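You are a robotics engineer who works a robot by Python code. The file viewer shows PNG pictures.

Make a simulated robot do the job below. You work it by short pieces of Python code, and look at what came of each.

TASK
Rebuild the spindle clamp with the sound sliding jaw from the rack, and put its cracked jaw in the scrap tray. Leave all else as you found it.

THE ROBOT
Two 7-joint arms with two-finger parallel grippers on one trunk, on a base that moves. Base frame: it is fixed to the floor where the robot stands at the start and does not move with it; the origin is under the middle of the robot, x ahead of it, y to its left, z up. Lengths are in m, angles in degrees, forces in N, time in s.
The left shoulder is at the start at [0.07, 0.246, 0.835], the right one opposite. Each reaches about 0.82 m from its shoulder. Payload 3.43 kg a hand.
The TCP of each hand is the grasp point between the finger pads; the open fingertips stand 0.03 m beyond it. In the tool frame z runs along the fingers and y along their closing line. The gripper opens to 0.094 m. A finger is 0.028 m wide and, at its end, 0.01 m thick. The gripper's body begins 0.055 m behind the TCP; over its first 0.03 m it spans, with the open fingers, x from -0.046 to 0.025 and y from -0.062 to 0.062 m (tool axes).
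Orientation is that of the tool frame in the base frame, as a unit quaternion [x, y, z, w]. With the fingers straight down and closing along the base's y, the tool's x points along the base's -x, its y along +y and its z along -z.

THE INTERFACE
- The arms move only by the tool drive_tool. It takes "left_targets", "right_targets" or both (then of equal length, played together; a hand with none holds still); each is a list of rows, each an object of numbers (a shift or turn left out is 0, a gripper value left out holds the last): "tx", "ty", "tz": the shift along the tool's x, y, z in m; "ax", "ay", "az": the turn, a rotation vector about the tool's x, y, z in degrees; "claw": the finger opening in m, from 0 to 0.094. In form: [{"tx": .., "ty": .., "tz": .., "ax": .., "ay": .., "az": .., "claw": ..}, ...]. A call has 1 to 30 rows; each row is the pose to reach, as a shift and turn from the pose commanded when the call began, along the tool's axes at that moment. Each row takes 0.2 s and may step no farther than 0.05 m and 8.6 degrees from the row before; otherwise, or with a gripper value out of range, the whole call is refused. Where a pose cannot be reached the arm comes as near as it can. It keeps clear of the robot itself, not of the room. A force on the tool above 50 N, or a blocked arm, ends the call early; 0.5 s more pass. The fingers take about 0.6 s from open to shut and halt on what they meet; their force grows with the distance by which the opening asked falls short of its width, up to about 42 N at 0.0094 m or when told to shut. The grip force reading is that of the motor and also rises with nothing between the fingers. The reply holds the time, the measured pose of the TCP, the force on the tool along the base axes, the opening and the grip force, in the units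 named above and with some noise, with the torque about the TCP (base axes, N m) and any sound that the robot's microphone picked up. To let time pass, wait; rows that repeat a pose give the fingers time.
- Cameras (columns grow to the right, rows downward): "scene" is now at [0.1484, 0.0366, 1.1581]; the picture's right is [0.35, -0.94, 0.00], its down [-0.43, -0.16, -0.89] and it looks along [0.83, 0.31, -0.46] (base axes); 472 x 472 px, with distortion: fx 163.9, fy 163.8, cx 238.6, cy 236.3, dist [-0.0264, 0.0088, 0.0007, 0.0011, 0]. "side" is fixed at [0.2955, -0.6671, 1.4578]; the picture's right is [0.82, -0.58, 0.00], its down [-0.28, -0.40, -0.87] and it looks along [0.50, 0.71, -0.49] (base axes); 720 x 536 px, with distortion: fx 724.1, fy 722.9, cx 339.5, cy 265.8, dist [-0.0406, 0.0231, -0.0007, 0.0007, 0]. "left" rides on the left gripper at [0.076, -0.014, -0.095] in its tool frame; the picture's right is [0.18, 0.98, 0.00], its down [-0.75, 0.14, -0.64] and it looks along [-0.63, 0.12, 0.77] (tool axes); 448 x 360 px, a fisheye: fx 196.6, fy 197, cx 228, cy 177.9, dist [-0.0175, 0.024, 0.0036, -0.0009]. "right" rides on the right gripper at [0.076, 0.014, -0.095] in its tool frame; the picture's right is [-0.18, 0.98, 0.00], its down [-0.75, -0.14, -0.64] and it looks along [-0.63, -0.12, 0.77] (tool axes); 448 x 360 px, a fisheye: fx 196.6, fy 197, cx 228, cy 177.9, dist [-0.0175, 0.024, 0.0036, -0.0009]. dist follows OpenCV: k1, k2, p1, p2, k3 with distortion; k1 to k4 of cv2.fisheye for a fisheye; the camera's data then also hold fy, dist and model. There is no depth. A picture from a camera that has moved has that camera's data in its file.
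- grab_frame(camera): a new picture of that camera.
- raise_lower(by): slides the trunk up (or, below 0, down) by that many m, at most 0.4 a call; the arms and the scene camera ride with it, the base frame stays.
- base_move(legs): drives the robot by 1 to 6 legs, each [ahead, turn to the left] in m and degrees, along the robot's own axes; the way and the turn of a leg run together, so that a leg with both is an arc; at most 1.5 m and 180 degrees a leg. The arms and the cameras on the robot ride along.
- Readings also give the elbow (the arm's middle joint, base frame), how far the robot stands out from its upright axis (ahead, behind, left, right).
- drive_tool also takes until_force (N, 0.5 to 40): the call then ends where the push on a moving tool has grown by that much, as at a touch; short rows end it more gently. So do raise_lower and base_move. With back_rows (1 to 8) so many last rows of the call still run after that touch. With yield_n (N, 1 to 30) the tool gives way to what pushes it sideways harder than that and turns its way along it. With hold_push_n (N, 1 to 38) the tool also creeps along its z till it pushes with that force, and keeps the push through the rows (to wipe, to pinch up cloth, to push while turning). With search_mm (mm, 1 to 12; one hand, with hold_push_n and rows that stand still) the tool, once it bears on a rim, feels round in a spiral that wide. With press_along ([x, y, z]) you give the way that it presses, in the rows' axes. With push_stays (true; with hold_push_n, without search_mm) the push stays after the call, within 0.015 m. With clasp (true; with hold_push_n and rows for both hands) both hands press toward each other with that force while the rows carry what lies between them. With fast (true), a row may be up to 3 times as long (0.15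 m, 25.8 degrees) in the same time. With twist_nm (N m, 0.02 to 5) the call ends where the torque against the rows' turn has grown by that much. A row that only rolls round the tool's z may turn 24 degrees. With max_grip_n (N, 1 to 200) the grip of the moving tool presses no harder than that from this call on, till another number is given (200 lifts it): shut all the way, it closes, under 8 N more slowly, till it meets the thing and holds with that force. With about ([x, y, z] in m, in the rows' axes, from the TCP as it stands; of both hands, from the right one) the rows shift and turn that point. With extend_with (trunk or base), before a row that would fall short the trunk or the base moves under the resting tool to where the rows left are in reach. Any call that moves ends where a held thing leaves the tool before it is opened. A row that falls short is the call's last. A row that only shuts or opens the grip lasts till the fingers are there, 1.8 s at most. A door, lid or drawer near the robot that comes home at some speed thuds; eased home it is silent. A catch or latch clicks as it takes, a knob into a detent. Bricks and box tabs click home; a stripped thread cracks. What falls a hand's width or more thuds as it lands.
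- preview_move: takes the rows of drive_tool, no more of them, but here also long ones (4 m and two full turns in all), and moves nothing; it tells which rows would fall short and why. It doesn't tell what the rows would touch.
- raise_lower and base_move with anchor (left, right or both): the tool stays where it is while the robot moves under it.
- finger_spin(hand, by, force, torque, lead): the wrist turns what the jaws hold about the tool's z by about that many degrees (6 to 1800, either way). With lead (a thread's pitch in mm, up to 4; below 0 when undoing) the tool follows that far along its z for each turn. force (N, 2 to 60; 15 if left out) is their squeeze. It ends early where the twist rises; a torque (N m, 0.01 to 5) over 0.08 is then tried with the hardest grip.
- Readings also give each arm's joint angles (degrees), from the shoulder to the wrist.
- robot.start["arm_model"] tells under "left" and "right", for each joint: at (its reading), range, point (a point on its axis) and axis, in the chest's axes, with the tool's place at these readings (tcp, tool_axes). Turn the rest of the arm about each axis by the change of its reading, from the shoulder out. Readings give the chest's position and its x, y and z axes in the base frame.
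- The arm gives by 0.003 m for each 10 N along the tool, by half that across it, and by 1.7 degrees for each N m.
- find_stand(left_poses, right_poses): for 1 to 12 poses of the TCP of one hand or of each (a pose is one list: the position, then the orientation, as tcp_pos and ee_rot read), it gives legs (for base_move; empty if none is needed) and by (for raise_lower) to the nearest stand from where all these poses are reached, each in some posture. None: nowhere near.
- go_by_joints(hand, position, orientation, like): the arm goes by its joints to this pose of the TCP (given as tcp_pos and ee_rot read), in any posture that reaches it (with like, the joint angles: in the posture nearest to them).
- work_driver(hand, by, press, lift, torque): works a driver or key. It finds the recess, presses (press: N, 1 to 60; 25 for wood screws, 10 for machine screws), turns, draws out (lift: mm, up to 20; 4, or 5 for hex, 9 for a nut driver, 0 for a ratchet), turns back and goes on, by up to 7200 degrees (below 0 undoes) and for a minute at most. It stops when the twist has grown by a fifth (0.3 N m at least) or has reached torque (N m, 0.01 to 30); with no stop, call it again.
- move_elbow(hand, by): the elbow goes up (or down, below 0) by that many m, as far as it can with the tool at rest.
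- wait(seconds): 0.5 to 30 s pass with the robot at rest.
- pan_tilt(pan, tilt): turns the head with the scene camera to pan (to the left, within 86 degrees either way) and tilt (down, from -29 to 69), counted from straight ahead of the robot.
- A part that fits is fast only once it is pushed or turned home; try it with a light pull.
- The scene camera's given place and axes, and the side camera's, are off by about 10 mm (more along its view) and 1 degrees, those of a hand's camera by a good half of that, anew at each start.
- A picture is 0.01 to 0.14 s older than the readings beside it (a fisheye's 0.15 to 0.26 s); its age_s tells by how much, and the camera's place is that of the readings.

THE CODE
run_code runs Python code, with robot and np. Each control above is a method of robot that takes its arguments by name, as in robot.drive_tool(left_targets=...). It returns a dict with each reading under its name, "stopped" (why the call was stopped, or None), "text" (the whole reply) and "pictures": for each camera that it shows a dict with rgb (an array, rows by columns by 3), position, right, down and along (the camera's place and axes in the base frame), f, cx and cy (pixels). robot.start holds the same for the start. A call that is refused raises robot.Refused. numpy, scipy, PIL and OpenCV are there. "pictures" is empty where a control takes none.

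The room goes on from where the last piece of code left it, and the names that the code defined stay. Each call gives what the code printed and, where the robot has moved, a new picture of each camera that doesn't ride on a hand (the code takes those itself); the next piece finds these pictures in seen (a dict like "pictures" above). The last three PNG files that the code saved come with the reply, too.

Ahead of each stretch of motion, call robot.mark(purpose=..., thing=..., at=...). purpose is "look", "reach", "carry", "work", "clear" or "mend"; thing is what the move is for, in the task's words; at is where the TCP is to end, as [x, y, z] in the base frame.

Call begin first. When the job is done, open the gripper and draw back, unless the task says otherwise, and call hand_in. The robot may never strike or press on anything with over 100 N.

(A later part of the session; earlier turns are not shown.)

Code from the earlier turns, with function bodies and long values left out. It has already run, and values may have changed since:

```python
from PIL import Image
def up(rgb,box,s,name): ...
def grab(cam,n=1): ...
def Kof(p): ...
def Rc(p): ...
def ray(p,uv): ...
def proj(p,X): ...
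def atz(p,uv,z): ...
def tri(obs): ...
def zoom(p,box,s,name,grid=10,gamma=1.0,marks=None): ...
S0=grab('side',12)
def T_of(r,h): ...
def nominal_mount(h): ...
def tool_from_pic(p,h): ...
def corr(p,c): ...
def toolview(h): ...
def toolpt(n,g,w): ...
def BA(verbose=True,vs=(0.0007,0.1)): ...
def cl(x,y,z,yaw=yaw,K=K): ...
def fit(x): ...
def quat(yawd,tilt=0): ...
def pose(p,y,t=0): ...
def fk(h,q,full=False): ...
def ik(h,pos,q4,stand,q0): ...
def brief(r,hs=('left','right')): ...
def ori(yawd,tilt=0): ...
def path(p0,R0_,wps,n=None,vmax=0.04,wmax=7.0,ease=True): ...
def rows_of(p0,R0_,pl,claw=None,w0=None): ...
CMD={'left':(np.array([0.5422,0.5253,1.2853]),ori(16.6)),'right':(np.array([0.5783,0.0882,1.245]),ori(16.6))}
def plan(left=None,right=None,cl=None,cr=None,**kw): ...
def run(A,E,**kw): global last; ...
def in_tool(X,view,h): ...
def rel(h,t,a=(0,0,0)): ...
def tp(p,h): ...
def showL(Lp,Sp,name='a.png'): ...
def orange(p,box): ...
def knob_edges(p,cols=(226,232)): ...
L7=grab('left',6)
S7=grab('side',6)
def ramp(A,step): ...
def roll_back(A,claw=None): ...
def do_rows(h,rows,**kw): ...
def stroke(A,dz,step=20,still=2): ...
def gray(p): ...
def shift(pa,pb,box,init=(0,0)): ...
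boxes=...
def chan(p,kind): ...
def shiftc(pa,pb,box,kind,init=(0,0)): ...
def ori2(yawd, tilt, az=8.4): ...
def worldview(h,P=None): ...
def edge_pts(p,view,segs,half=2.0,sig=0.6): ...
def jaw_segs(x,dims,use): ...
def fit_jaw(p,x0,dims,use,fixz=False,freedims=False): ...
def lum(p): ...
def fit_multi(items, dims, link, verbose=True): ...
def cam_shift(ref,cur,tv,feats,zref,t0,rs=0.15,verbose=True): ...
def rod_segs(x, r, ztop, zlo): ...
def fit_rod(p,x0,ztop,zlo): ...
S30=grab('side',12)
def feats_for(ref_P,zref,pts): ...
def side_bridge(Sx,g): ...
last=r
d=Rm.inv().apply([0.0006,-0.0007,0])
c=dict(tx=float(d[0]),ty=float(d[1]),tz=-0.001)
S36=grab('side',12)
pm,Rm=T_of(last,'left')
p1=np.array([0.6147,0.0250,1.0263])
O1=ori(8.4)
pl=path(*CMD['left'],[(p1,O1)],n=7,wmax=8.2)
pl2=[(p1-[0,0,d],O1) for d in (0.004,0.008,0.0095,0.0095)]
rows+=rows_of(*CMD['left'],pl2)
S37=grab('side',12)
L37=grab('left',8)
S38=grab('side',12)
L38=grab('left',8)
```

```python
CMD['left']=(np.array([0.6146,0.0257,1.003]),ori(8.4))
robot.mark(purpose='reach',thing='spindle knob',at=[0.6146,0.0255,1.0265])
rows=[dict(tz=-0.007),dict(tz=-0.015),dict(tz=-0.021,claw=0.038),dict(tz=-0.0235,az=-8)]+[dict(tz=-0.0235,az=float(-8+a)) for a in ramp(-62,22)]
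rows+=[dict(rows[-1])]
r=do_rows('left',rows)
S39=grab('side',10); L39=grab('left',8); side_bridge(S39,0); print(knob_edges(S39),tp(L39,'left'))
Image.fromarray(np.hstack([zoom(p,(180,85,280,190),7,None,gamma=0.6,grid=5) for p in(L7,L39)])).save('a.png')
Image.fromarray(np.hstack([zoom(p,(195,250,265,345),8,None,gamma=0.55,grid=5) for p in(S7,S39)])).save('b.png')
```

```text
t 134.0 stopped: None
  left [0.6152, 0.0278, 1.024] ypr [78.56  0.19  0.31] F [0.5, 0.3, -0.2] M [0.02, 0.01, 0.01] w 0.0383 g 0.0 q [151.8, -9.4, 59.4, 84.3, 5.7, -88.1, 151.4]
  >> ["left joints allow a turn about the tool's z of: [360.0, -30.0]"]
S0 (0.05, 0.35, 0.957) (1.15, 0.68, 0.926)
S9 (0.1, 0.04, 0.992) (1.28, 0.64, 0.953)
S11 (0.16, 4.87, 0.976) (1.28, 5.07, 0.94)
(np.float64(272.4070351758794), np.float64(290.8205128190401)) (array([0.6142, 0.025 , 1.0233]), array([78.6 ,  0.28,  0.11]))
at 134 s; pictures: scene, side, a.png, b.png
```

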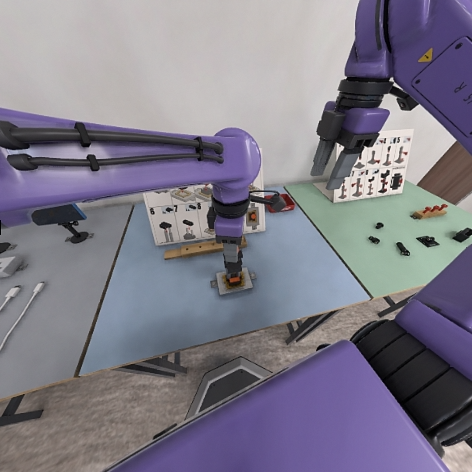

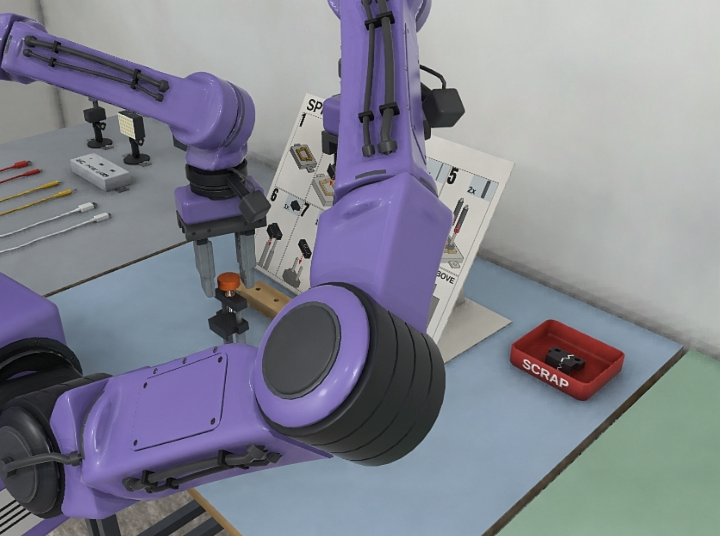

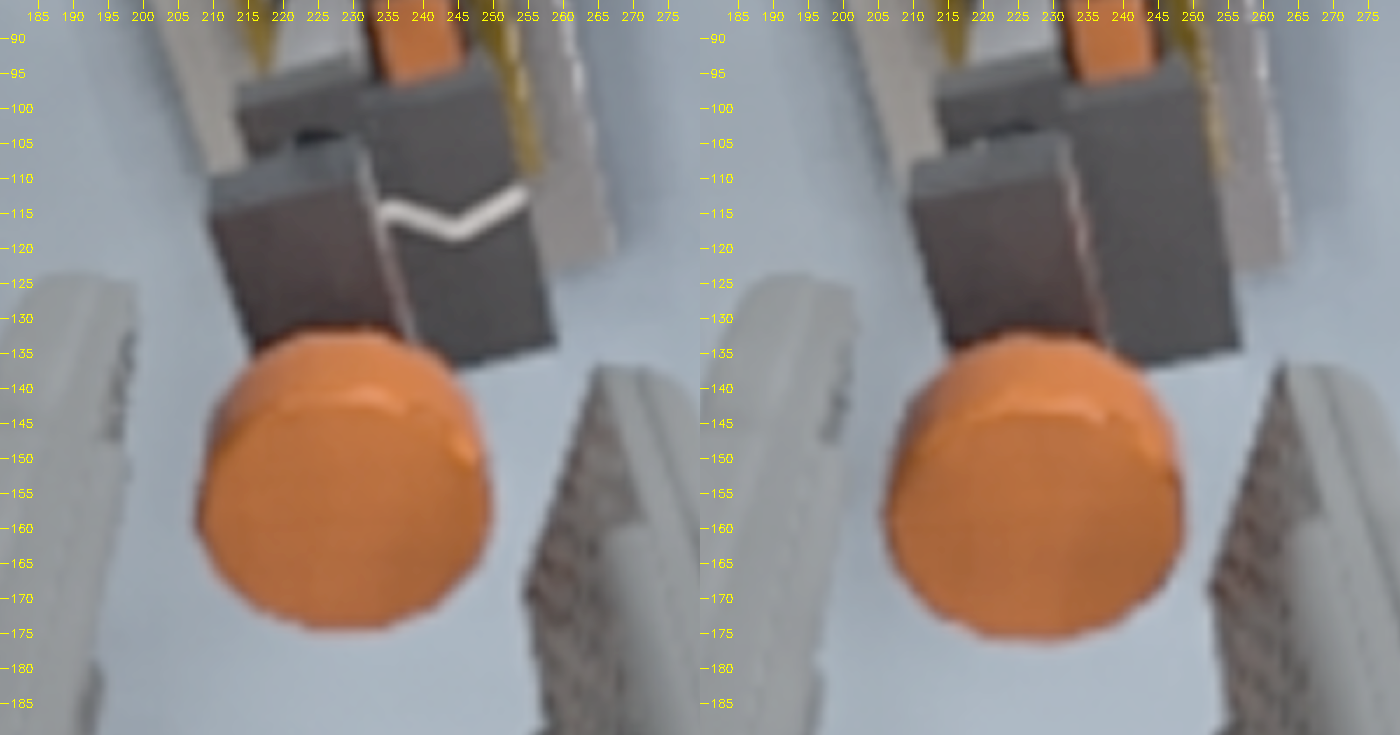

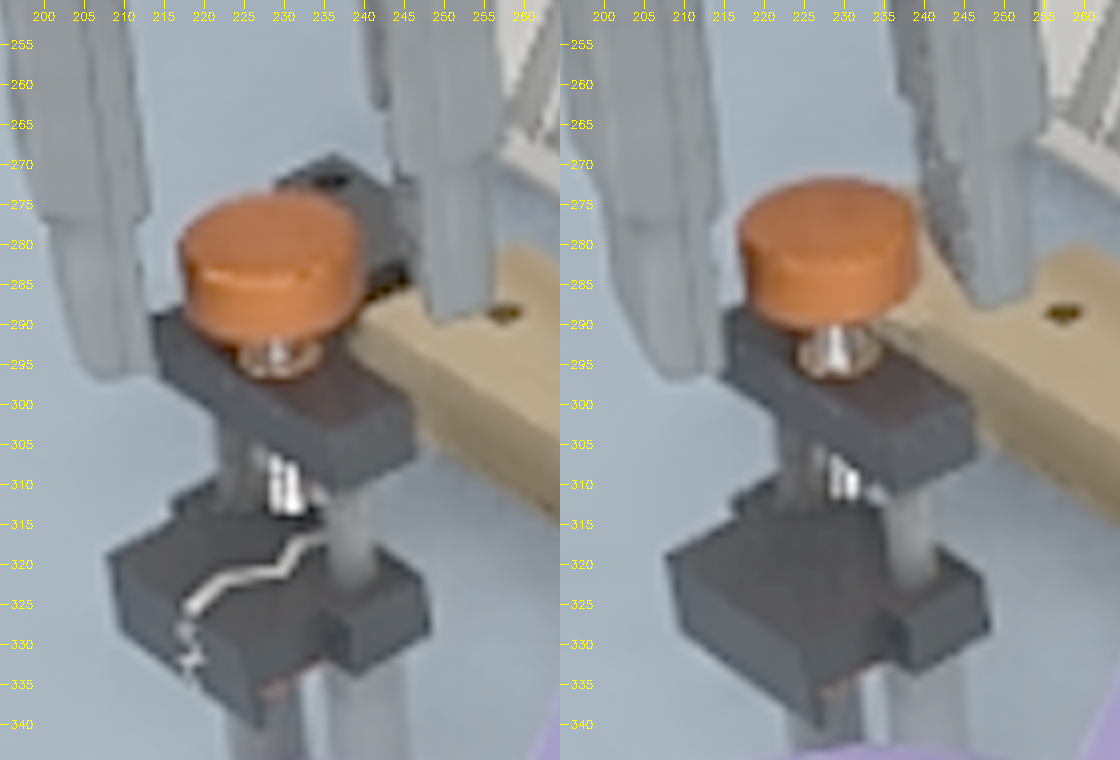

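```python
CMD['left']=(np.array([0.6147,0.0258,1.0238]),ori(78.4))
robot.mark(purpose='work',thing='spindle',at=[0.6147,0.0255,1.0208])
c=dict(ty=-0.0005,tz=-0.0014)
r=do_rows('left',[c,dict(c,claw=0.0)],max_grip_n=20)
rows=stroke(340,0.00435,step=20,still=1)
print(len(rows),robot.preview_move(left_targets=rows)['text'])
r=do_rows('left',rows,twist_nm=0.15)
S40=grab('side',8); L40=grab('left',6); side_bridge(S40,0); print(knob_edges(S40))
showL(L40,S40)
```

```text
t 135.2 stopped: None
  left [0.6155, 0.0265, 1.0257] ypr [78.55  0.1   0.23] F [3.6, 1.0, 0.2] M [-0.01, 0.0, -0.03] w 0.0263 g 20.2 q [151.9, -9.4, 59.4, 84.0, 5.9, -88.3, 151.4]
  >> ["left joints allow a turn about the tool's z of: [360.0, -30.0]"]
19 every row is in reach
t 139.3 stopped: None
  left [0.6148, 0.0255, 1.0204] ypr [98.6  -0.26  0.22] F [-0.4, 2.8, 2.5] M [0.04, 0.05, 0.02] w 0.0263 g 20.5 q [99.4, -4.5, 109.7, 83.9, -26.7, -141.8, -131.2]
  >> ["left joints allow a turn about the tool's z of: [60.0, -290.0]"]
S0 (0.29, 0.32, 0.949) (0.03, 1.92, 0.74)
S9 (0.28, 0.07, 0.968) (0.05, 1.92, 0.731)
S11 (0.31, 4.92, 0.937) (0.16, 7.01, 0.69)
(np.float64(275.5686274509804), np.float64(293.6081081063824))
at 139 s; pictures: scene, side, a.png
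```

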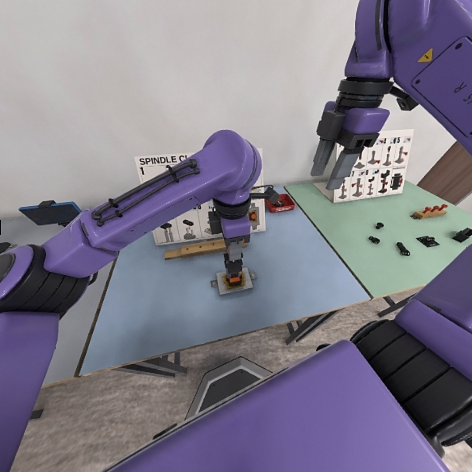

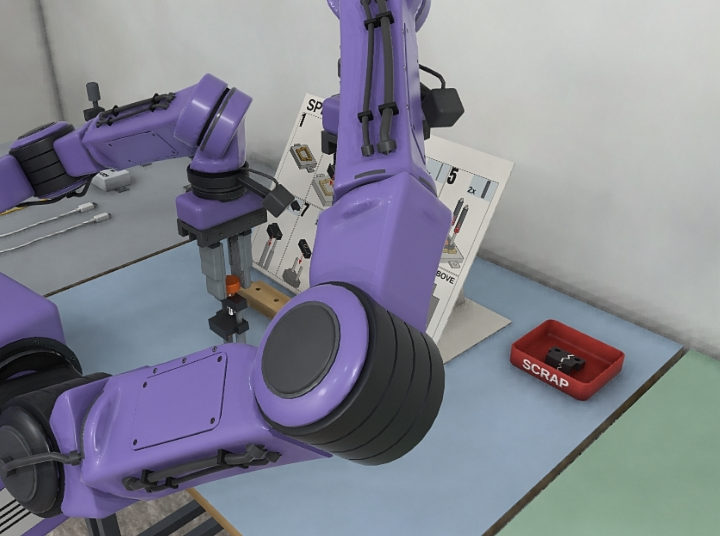

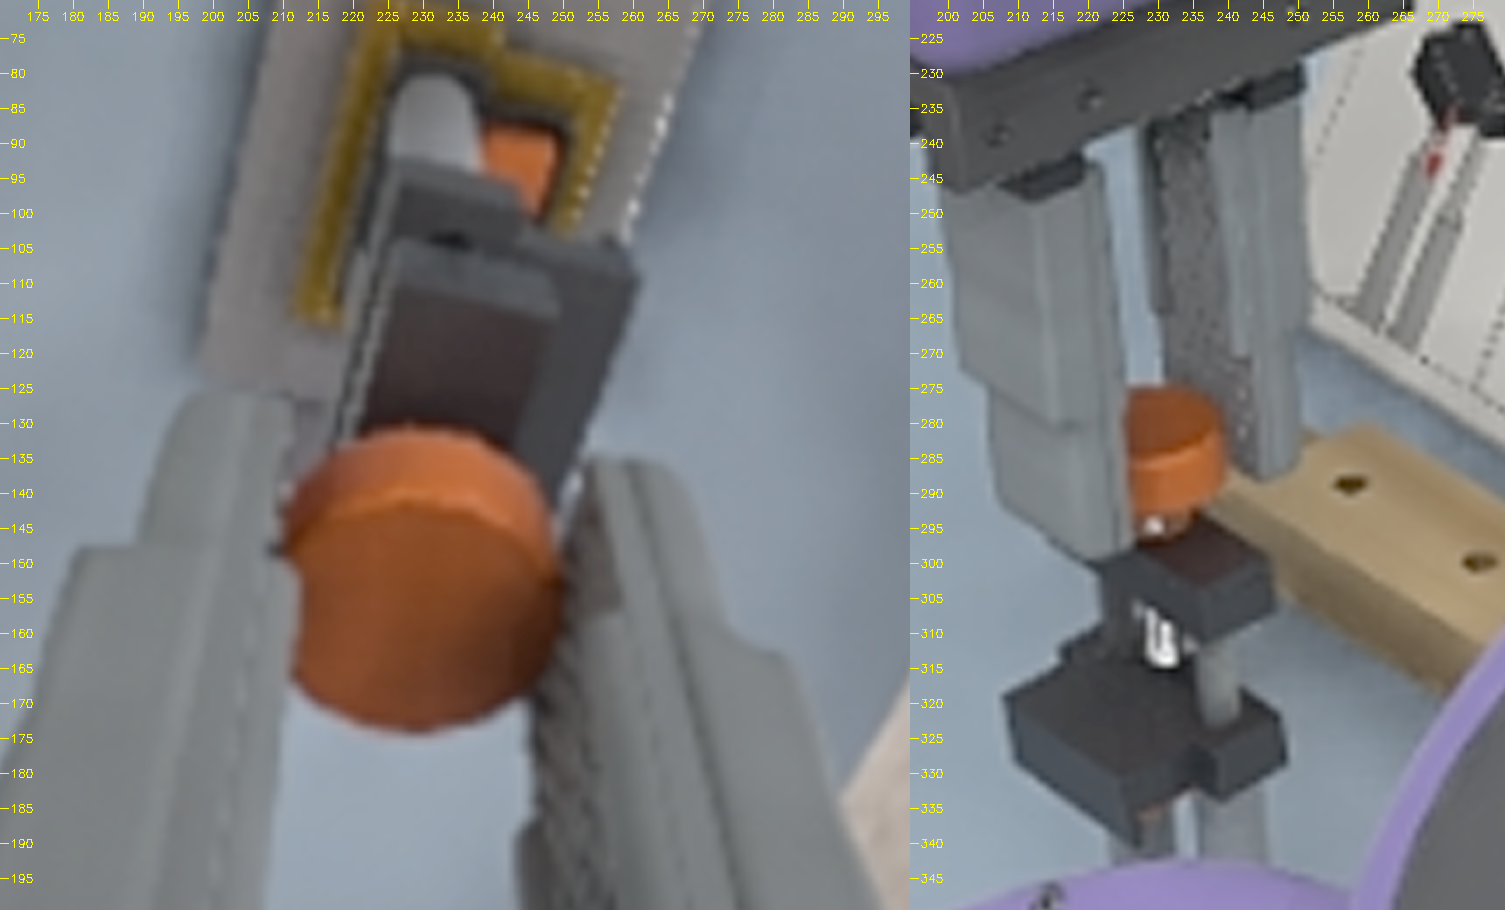

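```python
rows=[dict(claw=0.038)]+[dict(az=float(a),tz=-0.0005) for a in ramp(-338,23.5)]; rows+=[dict(rows[-1],claw=0.0)]
print(len(rows),robot.preview_move(left_targets=rows)['text'])
r=do_rows('left',rows,max_grip_n=20)
rows=stroke(270,0.0034,step=20,still=1)
r=do_rows('left',rows,twist_nm=0.1)
S41=grab('side',8); L41=grab('left',6); side_bridge(S41,0); print(knob_edges(S41))
showL(L41,S41)
```

```text
18 every row is in reach
t 144.4 stopped: None
  left [0.6147, 0.0254, 1.0208] ypr [7.676e+01 9.000e-02 7.000e-02] F [0.2, -0.2, 0.0] M [0.02, -0.01, 0.01] w 0.0263 g 20.6 q [154.0, -11.1, 56.9, 84.2, 8.8, -86.8, 146.6]
  >> ["left joints allow a turn about the tool's z of: [360.0, -30.0]"]
t 147.9 stopped: None
  left [0.6157, 0.026, 1.0168] ypr [1.6611e+02 2.4000e-01 9.0000e-02] F [3.1, 0.6, 3.3] M [-0.01, -0.04, -0.01] w 0.0263 g 20.4 q [99.8, -3.8, 109.2, 84.7, -27.7, -140.0, -64.8]
  >> ["left joints allow a turn about the tool's z of: [120.0, -290.0]"]
S0 (0.14, -0.06, 0.977) (-0.15, 0.11, 0.996)
S9 (0.07, -0.43, 0.961) (-0.05, 0.22, 0.979)
S11 (0.18, 4.5, 0.967) (-0.06, 4.61, 0.963)
None
at 148 s; pictures: scene, side, a.png
```

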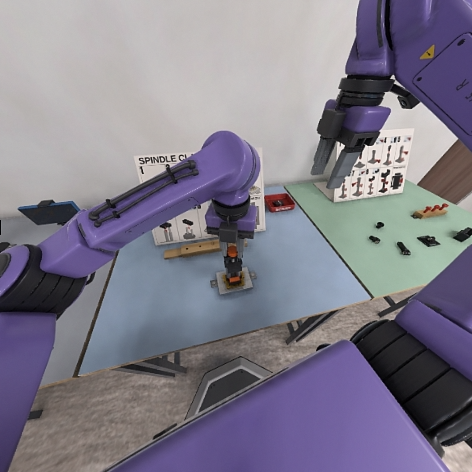

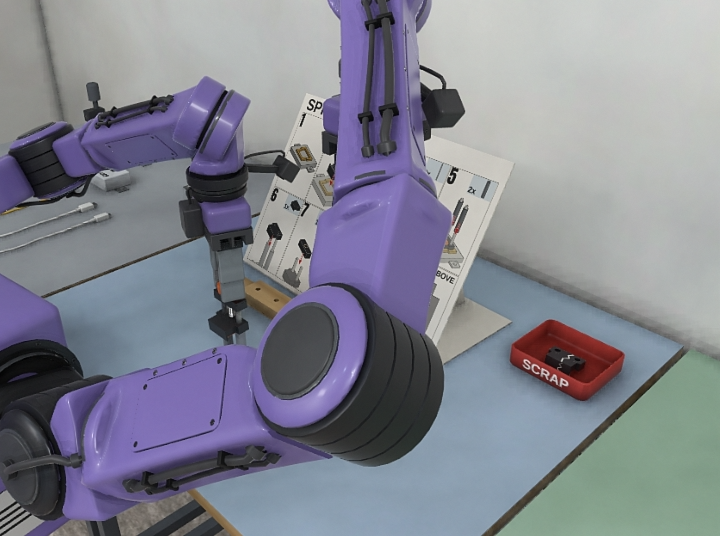

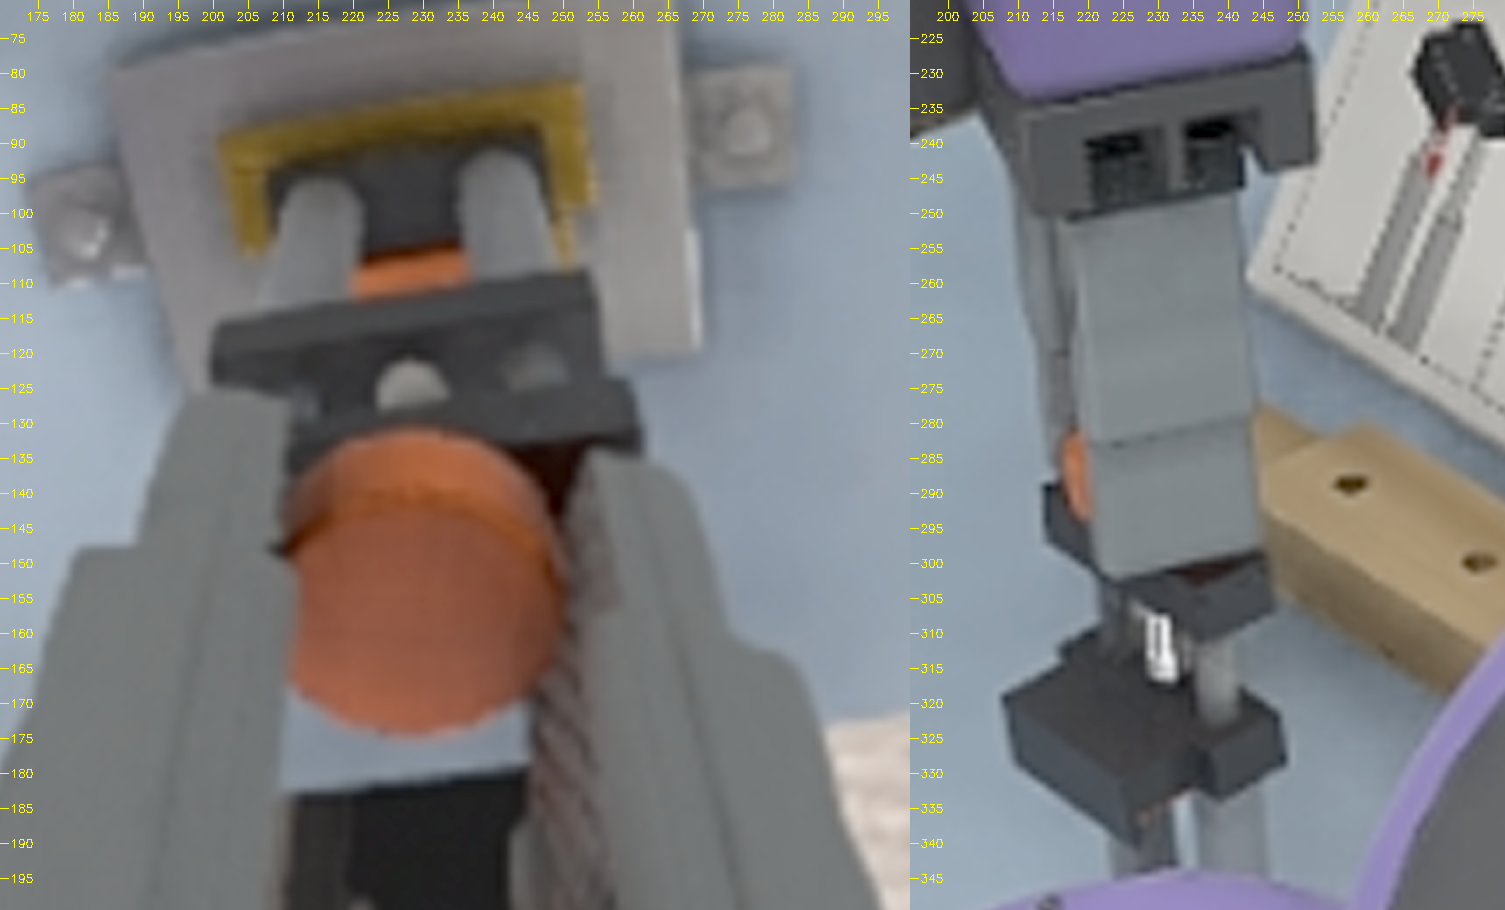

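```python
P41=CMD['left']; y41=166.11
a=np.cumsum([5,6,6,5,4]+[3]*22)
rows=[dict(az=float(x),tz=float(-0.0005*min(1,(i+1)/3)+0.0045*x/360)) for i,x in enumerate(a)]
r=do_rows('left',rows,twist_nm=0.08,max_grip_n=14)
S42=grab('side',10); L42=grab('left',6); side_bridge(S42,0); print(knob_edges(S42))
showL(L42,S42)
```

```text
t 151.5 stopped: stopped in row 12 (left hand): the torque grew by the amount asked; the commanded pose is now the measured one
  left [0.6157, 0.0258, 1.0163] ypr [ 1.2497e+02 -1.0000e-01  5.0000e-02] F [0.1, 1.0, 0.6] M [0.03, 0.01, -0.06] w 0.0266 g 13.3 q [99.8, -3.9, 108.6, 84.5, -27.9, -139.5, -106.5]
  >> ["left joints allow a turn about the tool's z of: [80.0, -280.0]", 'stopped in row 12 (left hand): the torque grew by the amount asked; the commanded pose is now the measured one']
S0 (0.25, 0.02, 0.981) (-4.05, 0.87, 0.947)
S9 (0.12, -0.4, 0.964) (-3.98, 0.81, 0.957)
S11 (0.24, 4.53, 0.972) (-3.9, 5.27, 0.957)
None
at 152 s; pictures: scene, side, a.png
```

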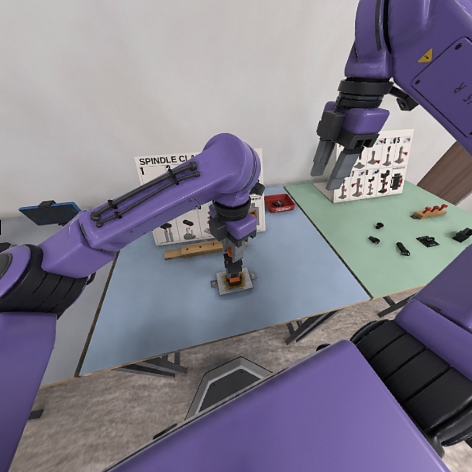

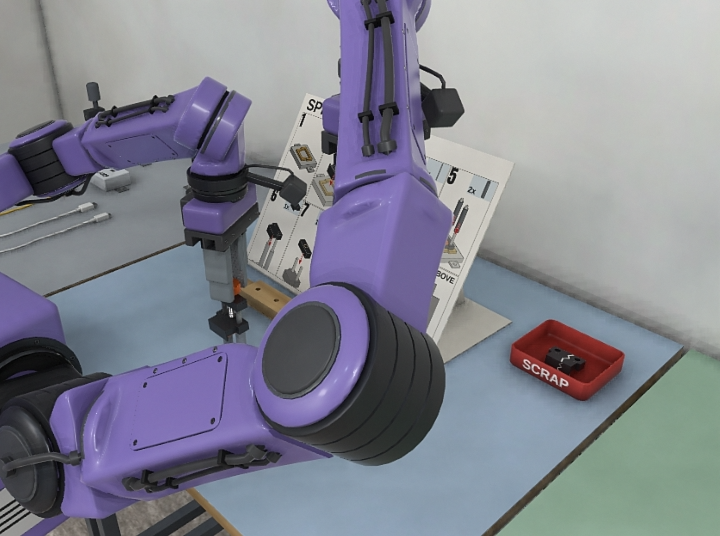

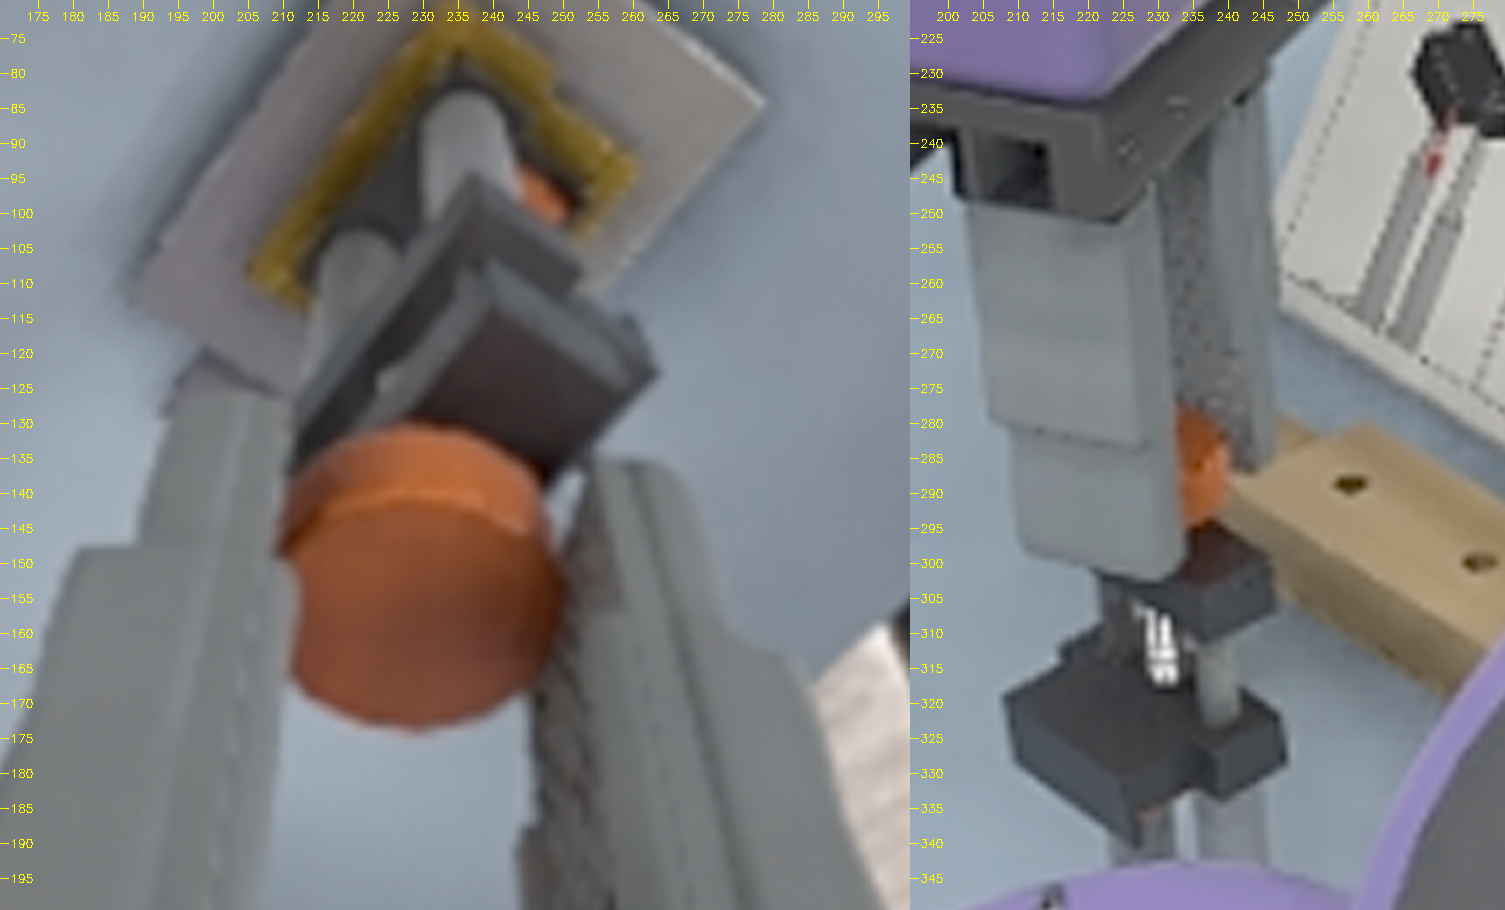

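```python
robot.mark(purpose='work',thing='spindle clamp',at=[0.6155,0.0258,1.017])
r=do_rows('left',[dict(tz=-0.0009)]+[dict(tz=-0.0017)]*4)
S43=grab('side',10); print(shift(S42,S43,(238,299,250,310)),shift(S42,S43,(204,314,216,332)))
```

```text
t 152.6 stopped: None
  left [0.616, 0.0259, 1.0164] ypr [ 1.2508e+02 -5.0000e-02  1.5000e-01] F [-1.2, 1.4, -0.7] M [0.07, 0.04, -0.08] w 0.0266 g 13.3 q [99.9, -3.9, 108.6, 84.5, -27.7, -139.5, -106.4]
  >> ["left joints allow a turn about the tool's z of: [80.0, -290.0]"]
(0.08, -0.11, 0.993) (0.09, -0.08, 0.999)
at 153 s; pictures: scene, side
```

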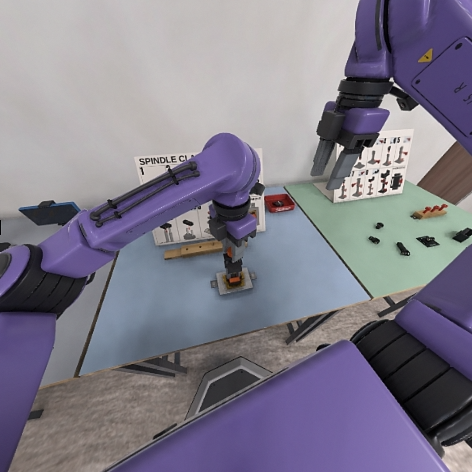

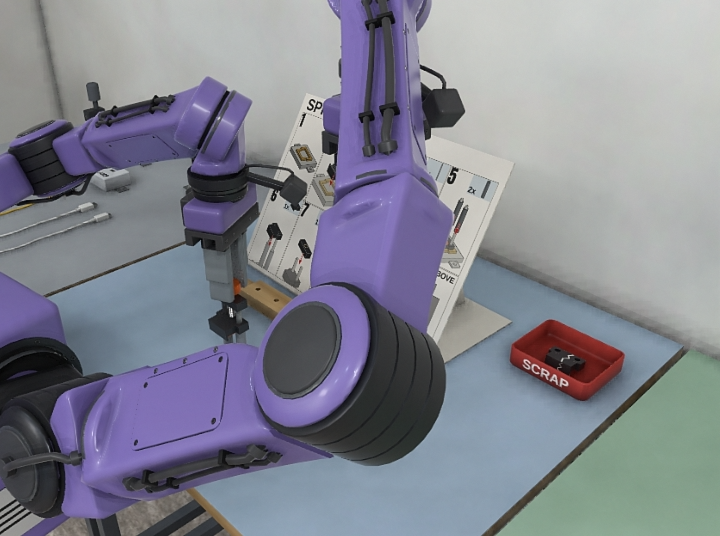

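```python
r=do_rows('left',[dict(tz=-0.0012)]*4)
S44=grab('side',10); print(shift(S42,S44,(238,299,250,310)),shift(S42,S44,(204,314,216,332)),shift(S42,S44,(206,272,230,290)))
```

```text
t 153.5 stopped: None
  left [0.616, 0.026, 1.0164] ypr [ 1.2508e+02 -5.0000e-02  1.5000e-01] F [-1.2, 0.3, -0.8] M [-0.01, 0.06, -0.05] w 0.0266 g 13.7 q [99.8, -3.9, 108.6, 84.5, -27.8, -139.5, -106.4]
  >> ["left joints allow a turn about the tool's z of: [80.0, -290.0]"]
(0.01, -0.03, 0.994) (0.08, -0.1, 0.999) (0.29, -0.15, 0.987)
at 154 s; pictures: scene, side
```

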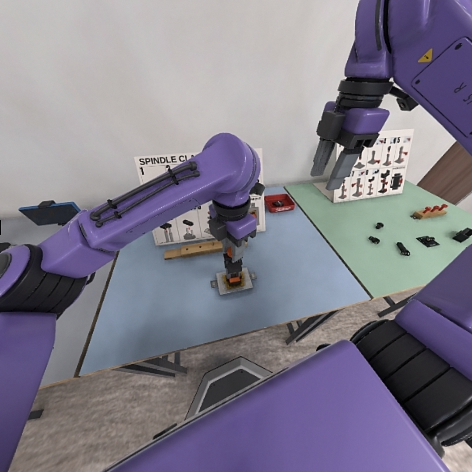

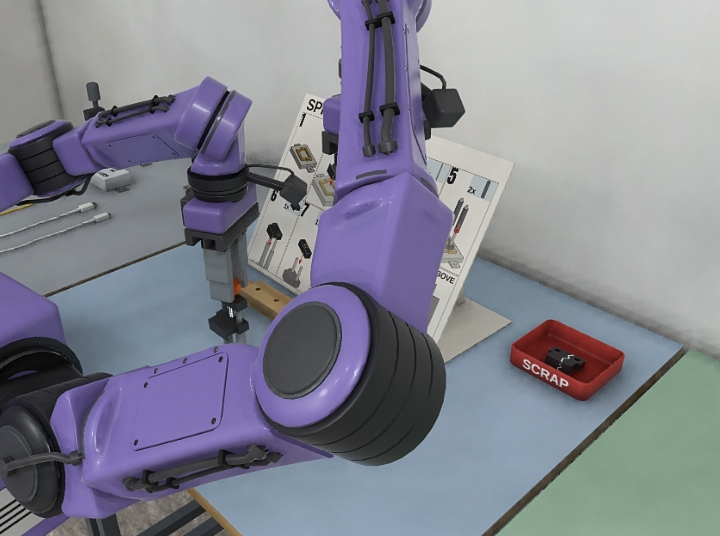

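```python
r=do_rows('left',[dict(tz=-0.0007*i) for i in range(1,7)],until_force=2.5)
S45=grab('side',10); print(shift(S42,S45,(238,299,250,310)),shift(S42,S45,(204,314,216,332)),shift(S42,S45,(206,272,230,290)))
```

```text
t 155.0 stopped: None
  left [0.616, 0.026, 1.0239] ypr [ 1.2523e+02 -1.5000e-01 -5.0000e-02] F [0.2, 0.5, -1.3] M [0.04, -0.02, 0.03] w 0.0266 g 13.5 q [101.0, -4.0, 108.7, 83.8, -26.7, -139.7, -106.5]
  >> ["left joints allow a turn about the tool's z of: [80.0, -280.0]", 'heard: pop']
(-0.33, -4.2, 0.942) (0.06, -0.05, 0.999) (0.1, -4.82, 0.97)
at 155 s; pictures: scene, side
```

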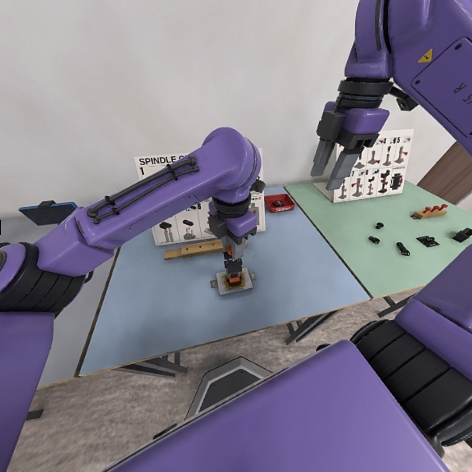

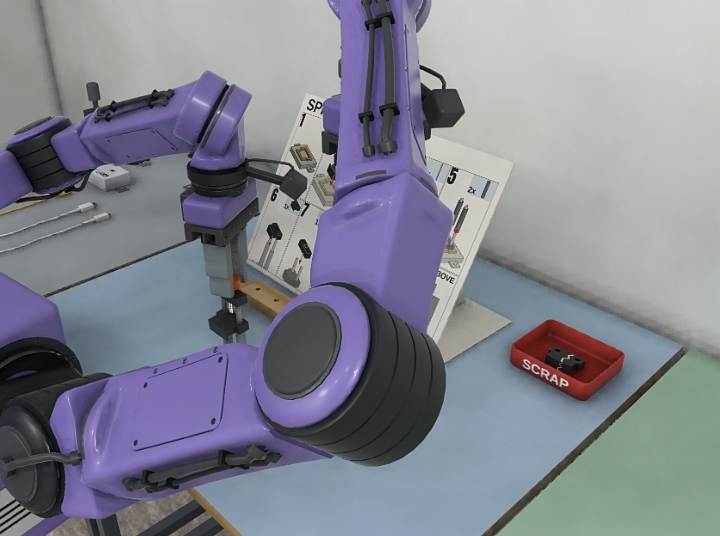

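```python
pm,Rm=T_of(last,'left'); CMD['left']=(np.array([0.6158,0.026,1.0234]),Rm)
robot.mark(purpose='mend',thing='bridge',at=[0.6158,0.026,1.0166])
r=do_rows('left',[dict(tz=0.0014*i) for i in range(1,6)]+[dict(tz=0.007)],until_force=6,max_grip_n=20)
S46=grab('side',10); L46=grab('left',6); print(shift(S42,S46,(238,299,250,310)),shift(S42,S46,(204,314,216,332)),shift(S42,S46,(206,272,230,290)))
showL(L46,S46)
```

```text
t 156.4 stopped: None
  left [0.6168, 0.0253, 1.018] ypr [ 1.2523e+02 -1.5000e-01 -5.0000e-02] F [0.2, 1.0, -0.1] M [0.01, 0.04, 0.0] w 0.0263 g 20.1 q [100.1, -3.9, 108.5, 84.3, -27.8, -139.2, -106.6]
  >> ["left joints allow a turn about the tool's z of: [80.0, -290.0]"]
(0.23, -0.57, 0.982) (0.04, -0.05, 0.999) (0.44, -0.66, 0.978)
at 156 s; pictures: scene, side, a.png
```

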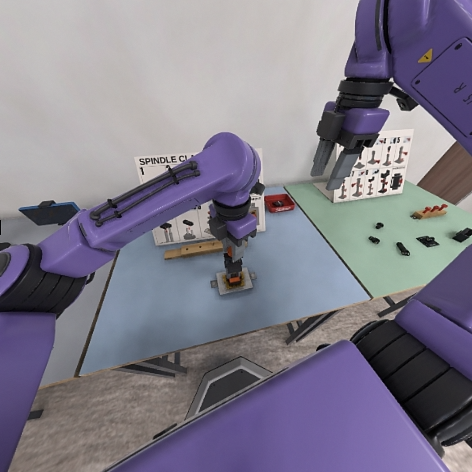

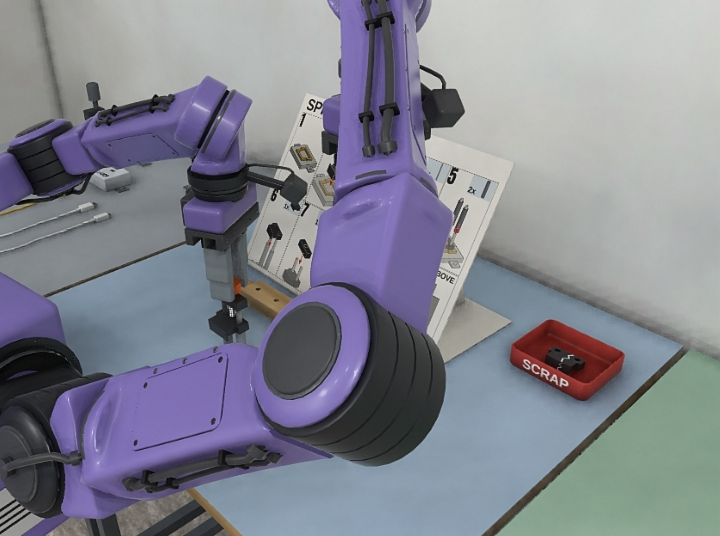

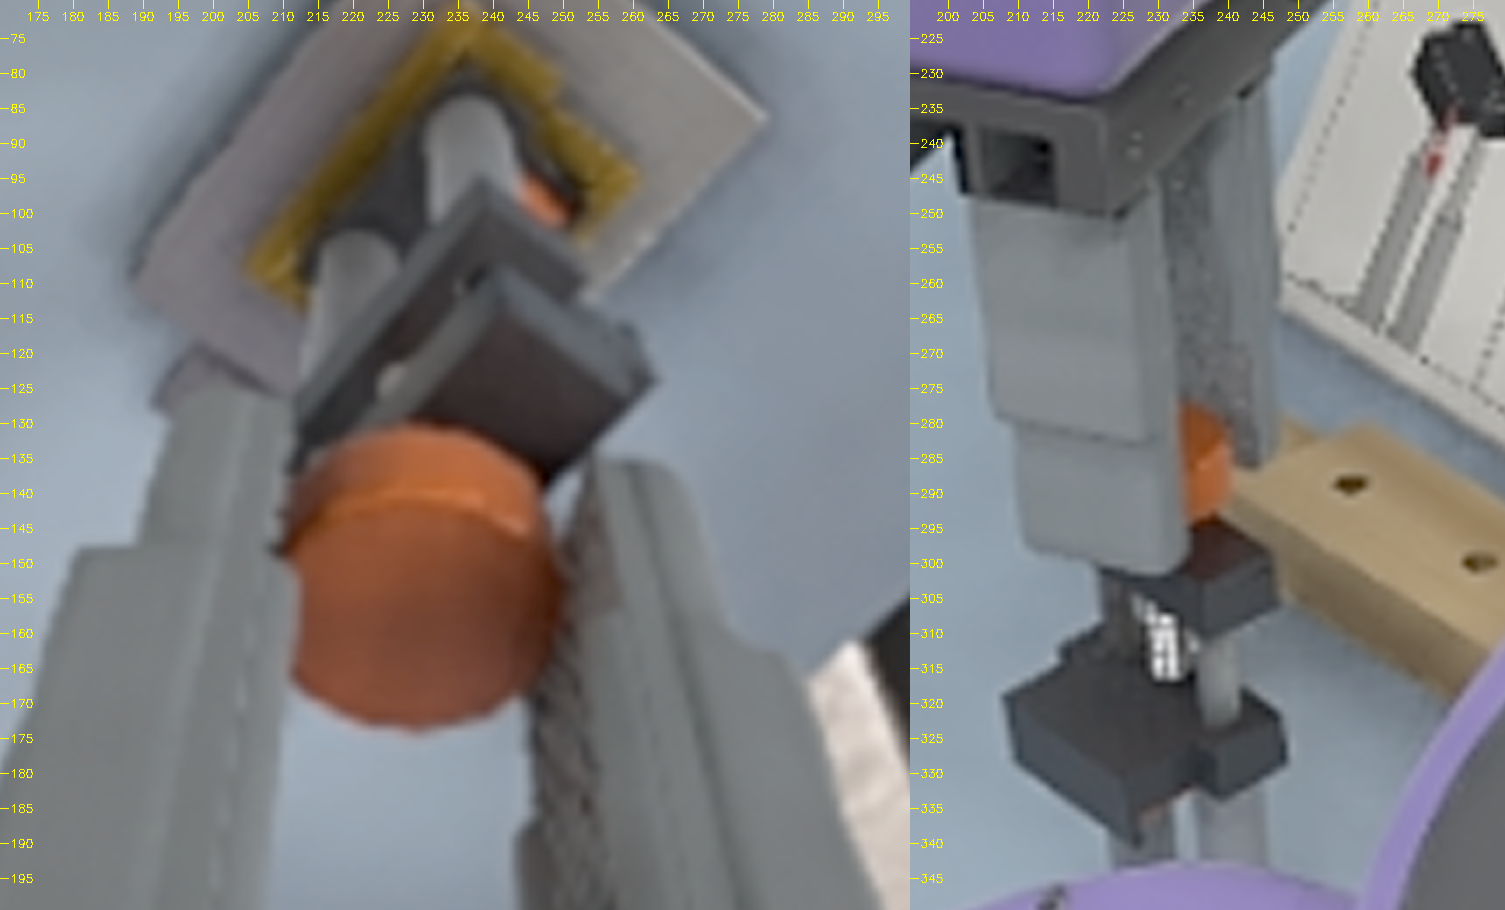

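```python
rows=[dict(az=float(a)) for a in ramp(-63.2,16)]
rows+=[dict(rows[-1],claw=0.032),dict(rows[-1])]
r=do_rows('left',rows,twist_nm=0.3)
S47=grab('side',10); L47=grab('left',6); print(shift(S42,S47,(238,299,250,310)),shift(S0,S47,(210,292,220,302)),shift(S42,S47,(204,314,216,332)))
showL(L47,S47)
```

```text
t 158.7 stopped: None
  left [0.617, 0.0257, 1.0173] ypr [-1.7151e+02 -2.2000e-01 -1.3000e-01] F [-0.7, 0.6, 0.5] M [0.03, 0.0, -0.02] w 0.0325 g 0.1 q [113.2, -1.1, 95.8, 84.3, -26.2, -120.0, -59.1]
  >> ["left joints allow a turn about the tool's z of: [150.0, -220.0]"]
(0.48, 1.18, 0.779) (-0.01, 0.41, 0.989) (-0.11, -0.02, 0.999)
at 159 s; pictures: scene, side, a.png
```

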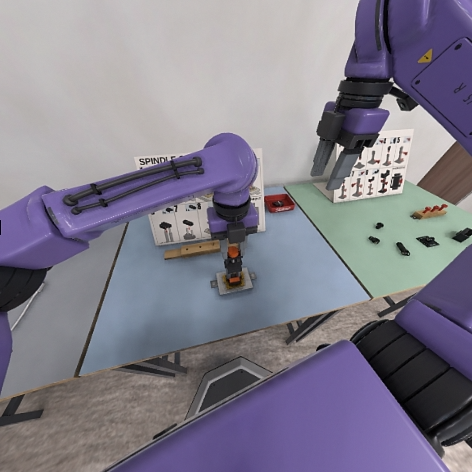

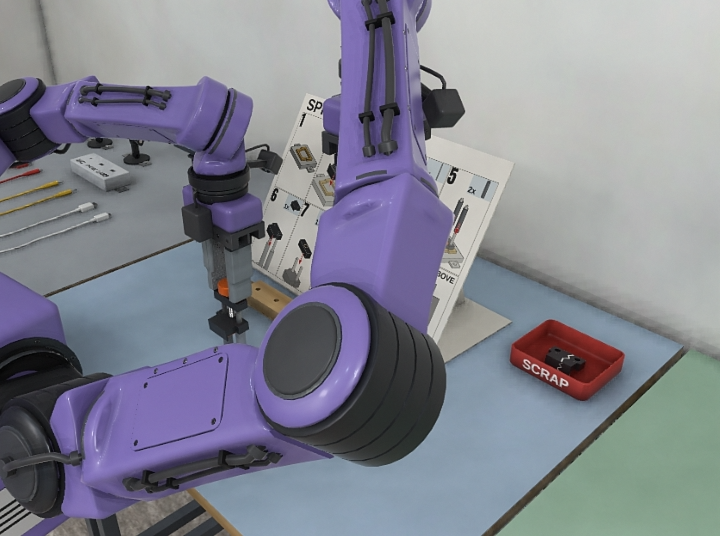

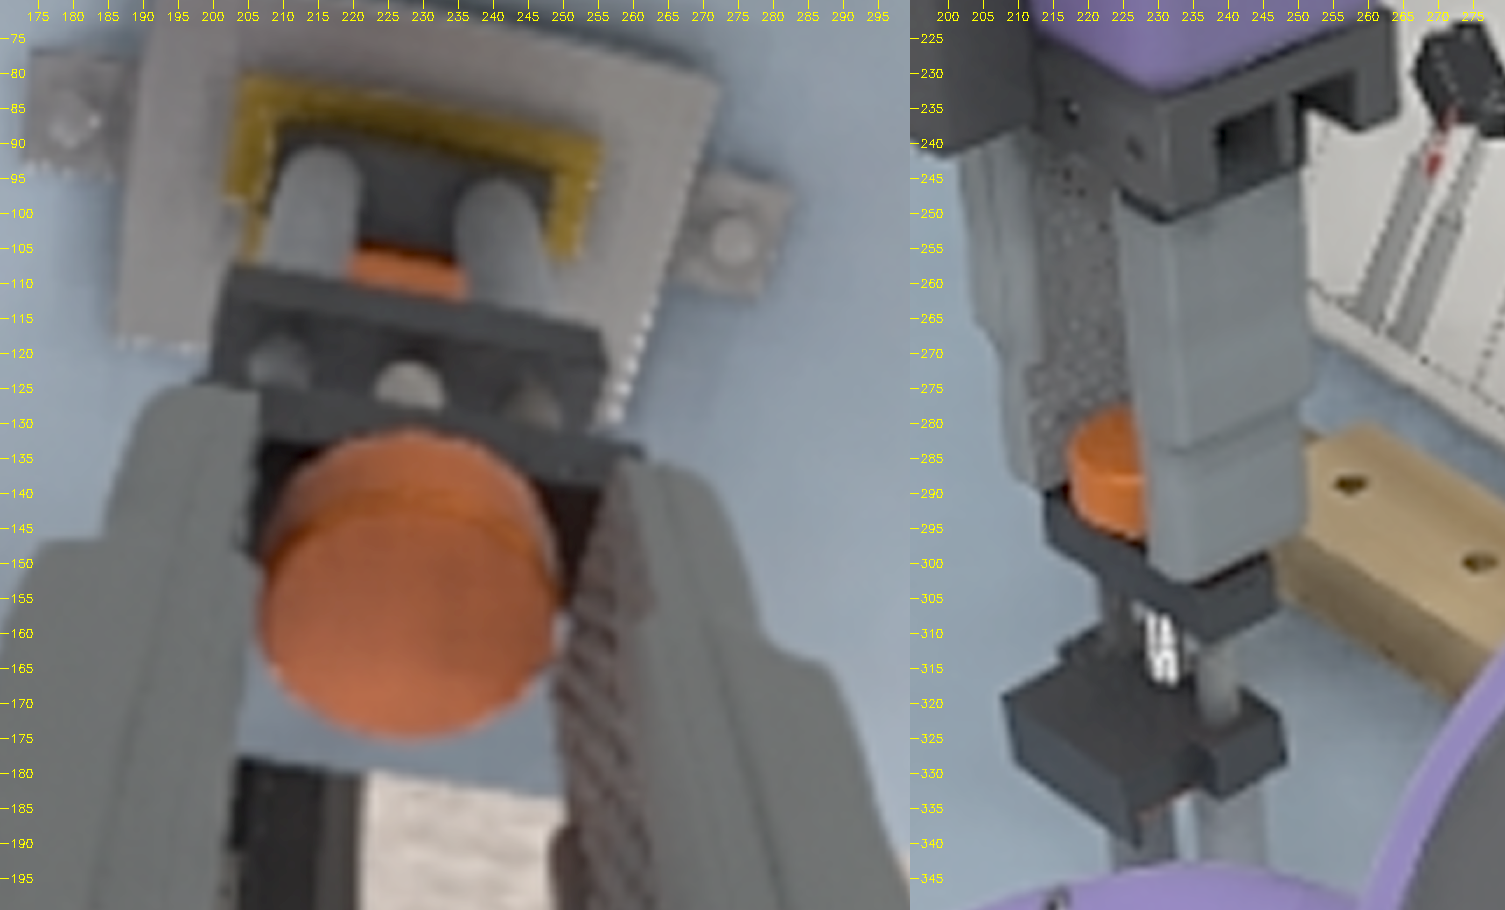

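```python
robot.mark(purpose='mend',thing='bridge',at=[0.6165,0.0257,1.013])
P47=CMD['left']; z47=last['left_tcp_pos'][2]
r=do_rows('left',[dict(ty=-0.0004)]*8,hold_push_n=30)
S48=grab('side',10); L48=grab('left',6); print(shift(S0,S48,(210,292,220,302)),shift(S42,S48,(204,314,216,332)),shift(S47,S48,(228,278,252,300)))
showL(L48,S48)
```

```text
t 160.6 stopped: None
  left [0.6158, 0.0254, 1.0136] ypr [-171.39    0.44    0.26] F [2.4, 0.1, 30.7] M [0.07, -0.04, -0.03] w 0.0325 g 0.0 q [112.7, -0.9, 95.5, 84.9, -27.6, -118.9, -59.6]
  >> ["left joints allow a turn about the tool's z of: [150.0, -220.0]", 'heard: snap']
(-0.3, 0.43, 0.985) (-0.17, 0.08, 0.998) (0.19, 2.69, 0.88)
at 161 s; pictures: scene, side, a.png
```

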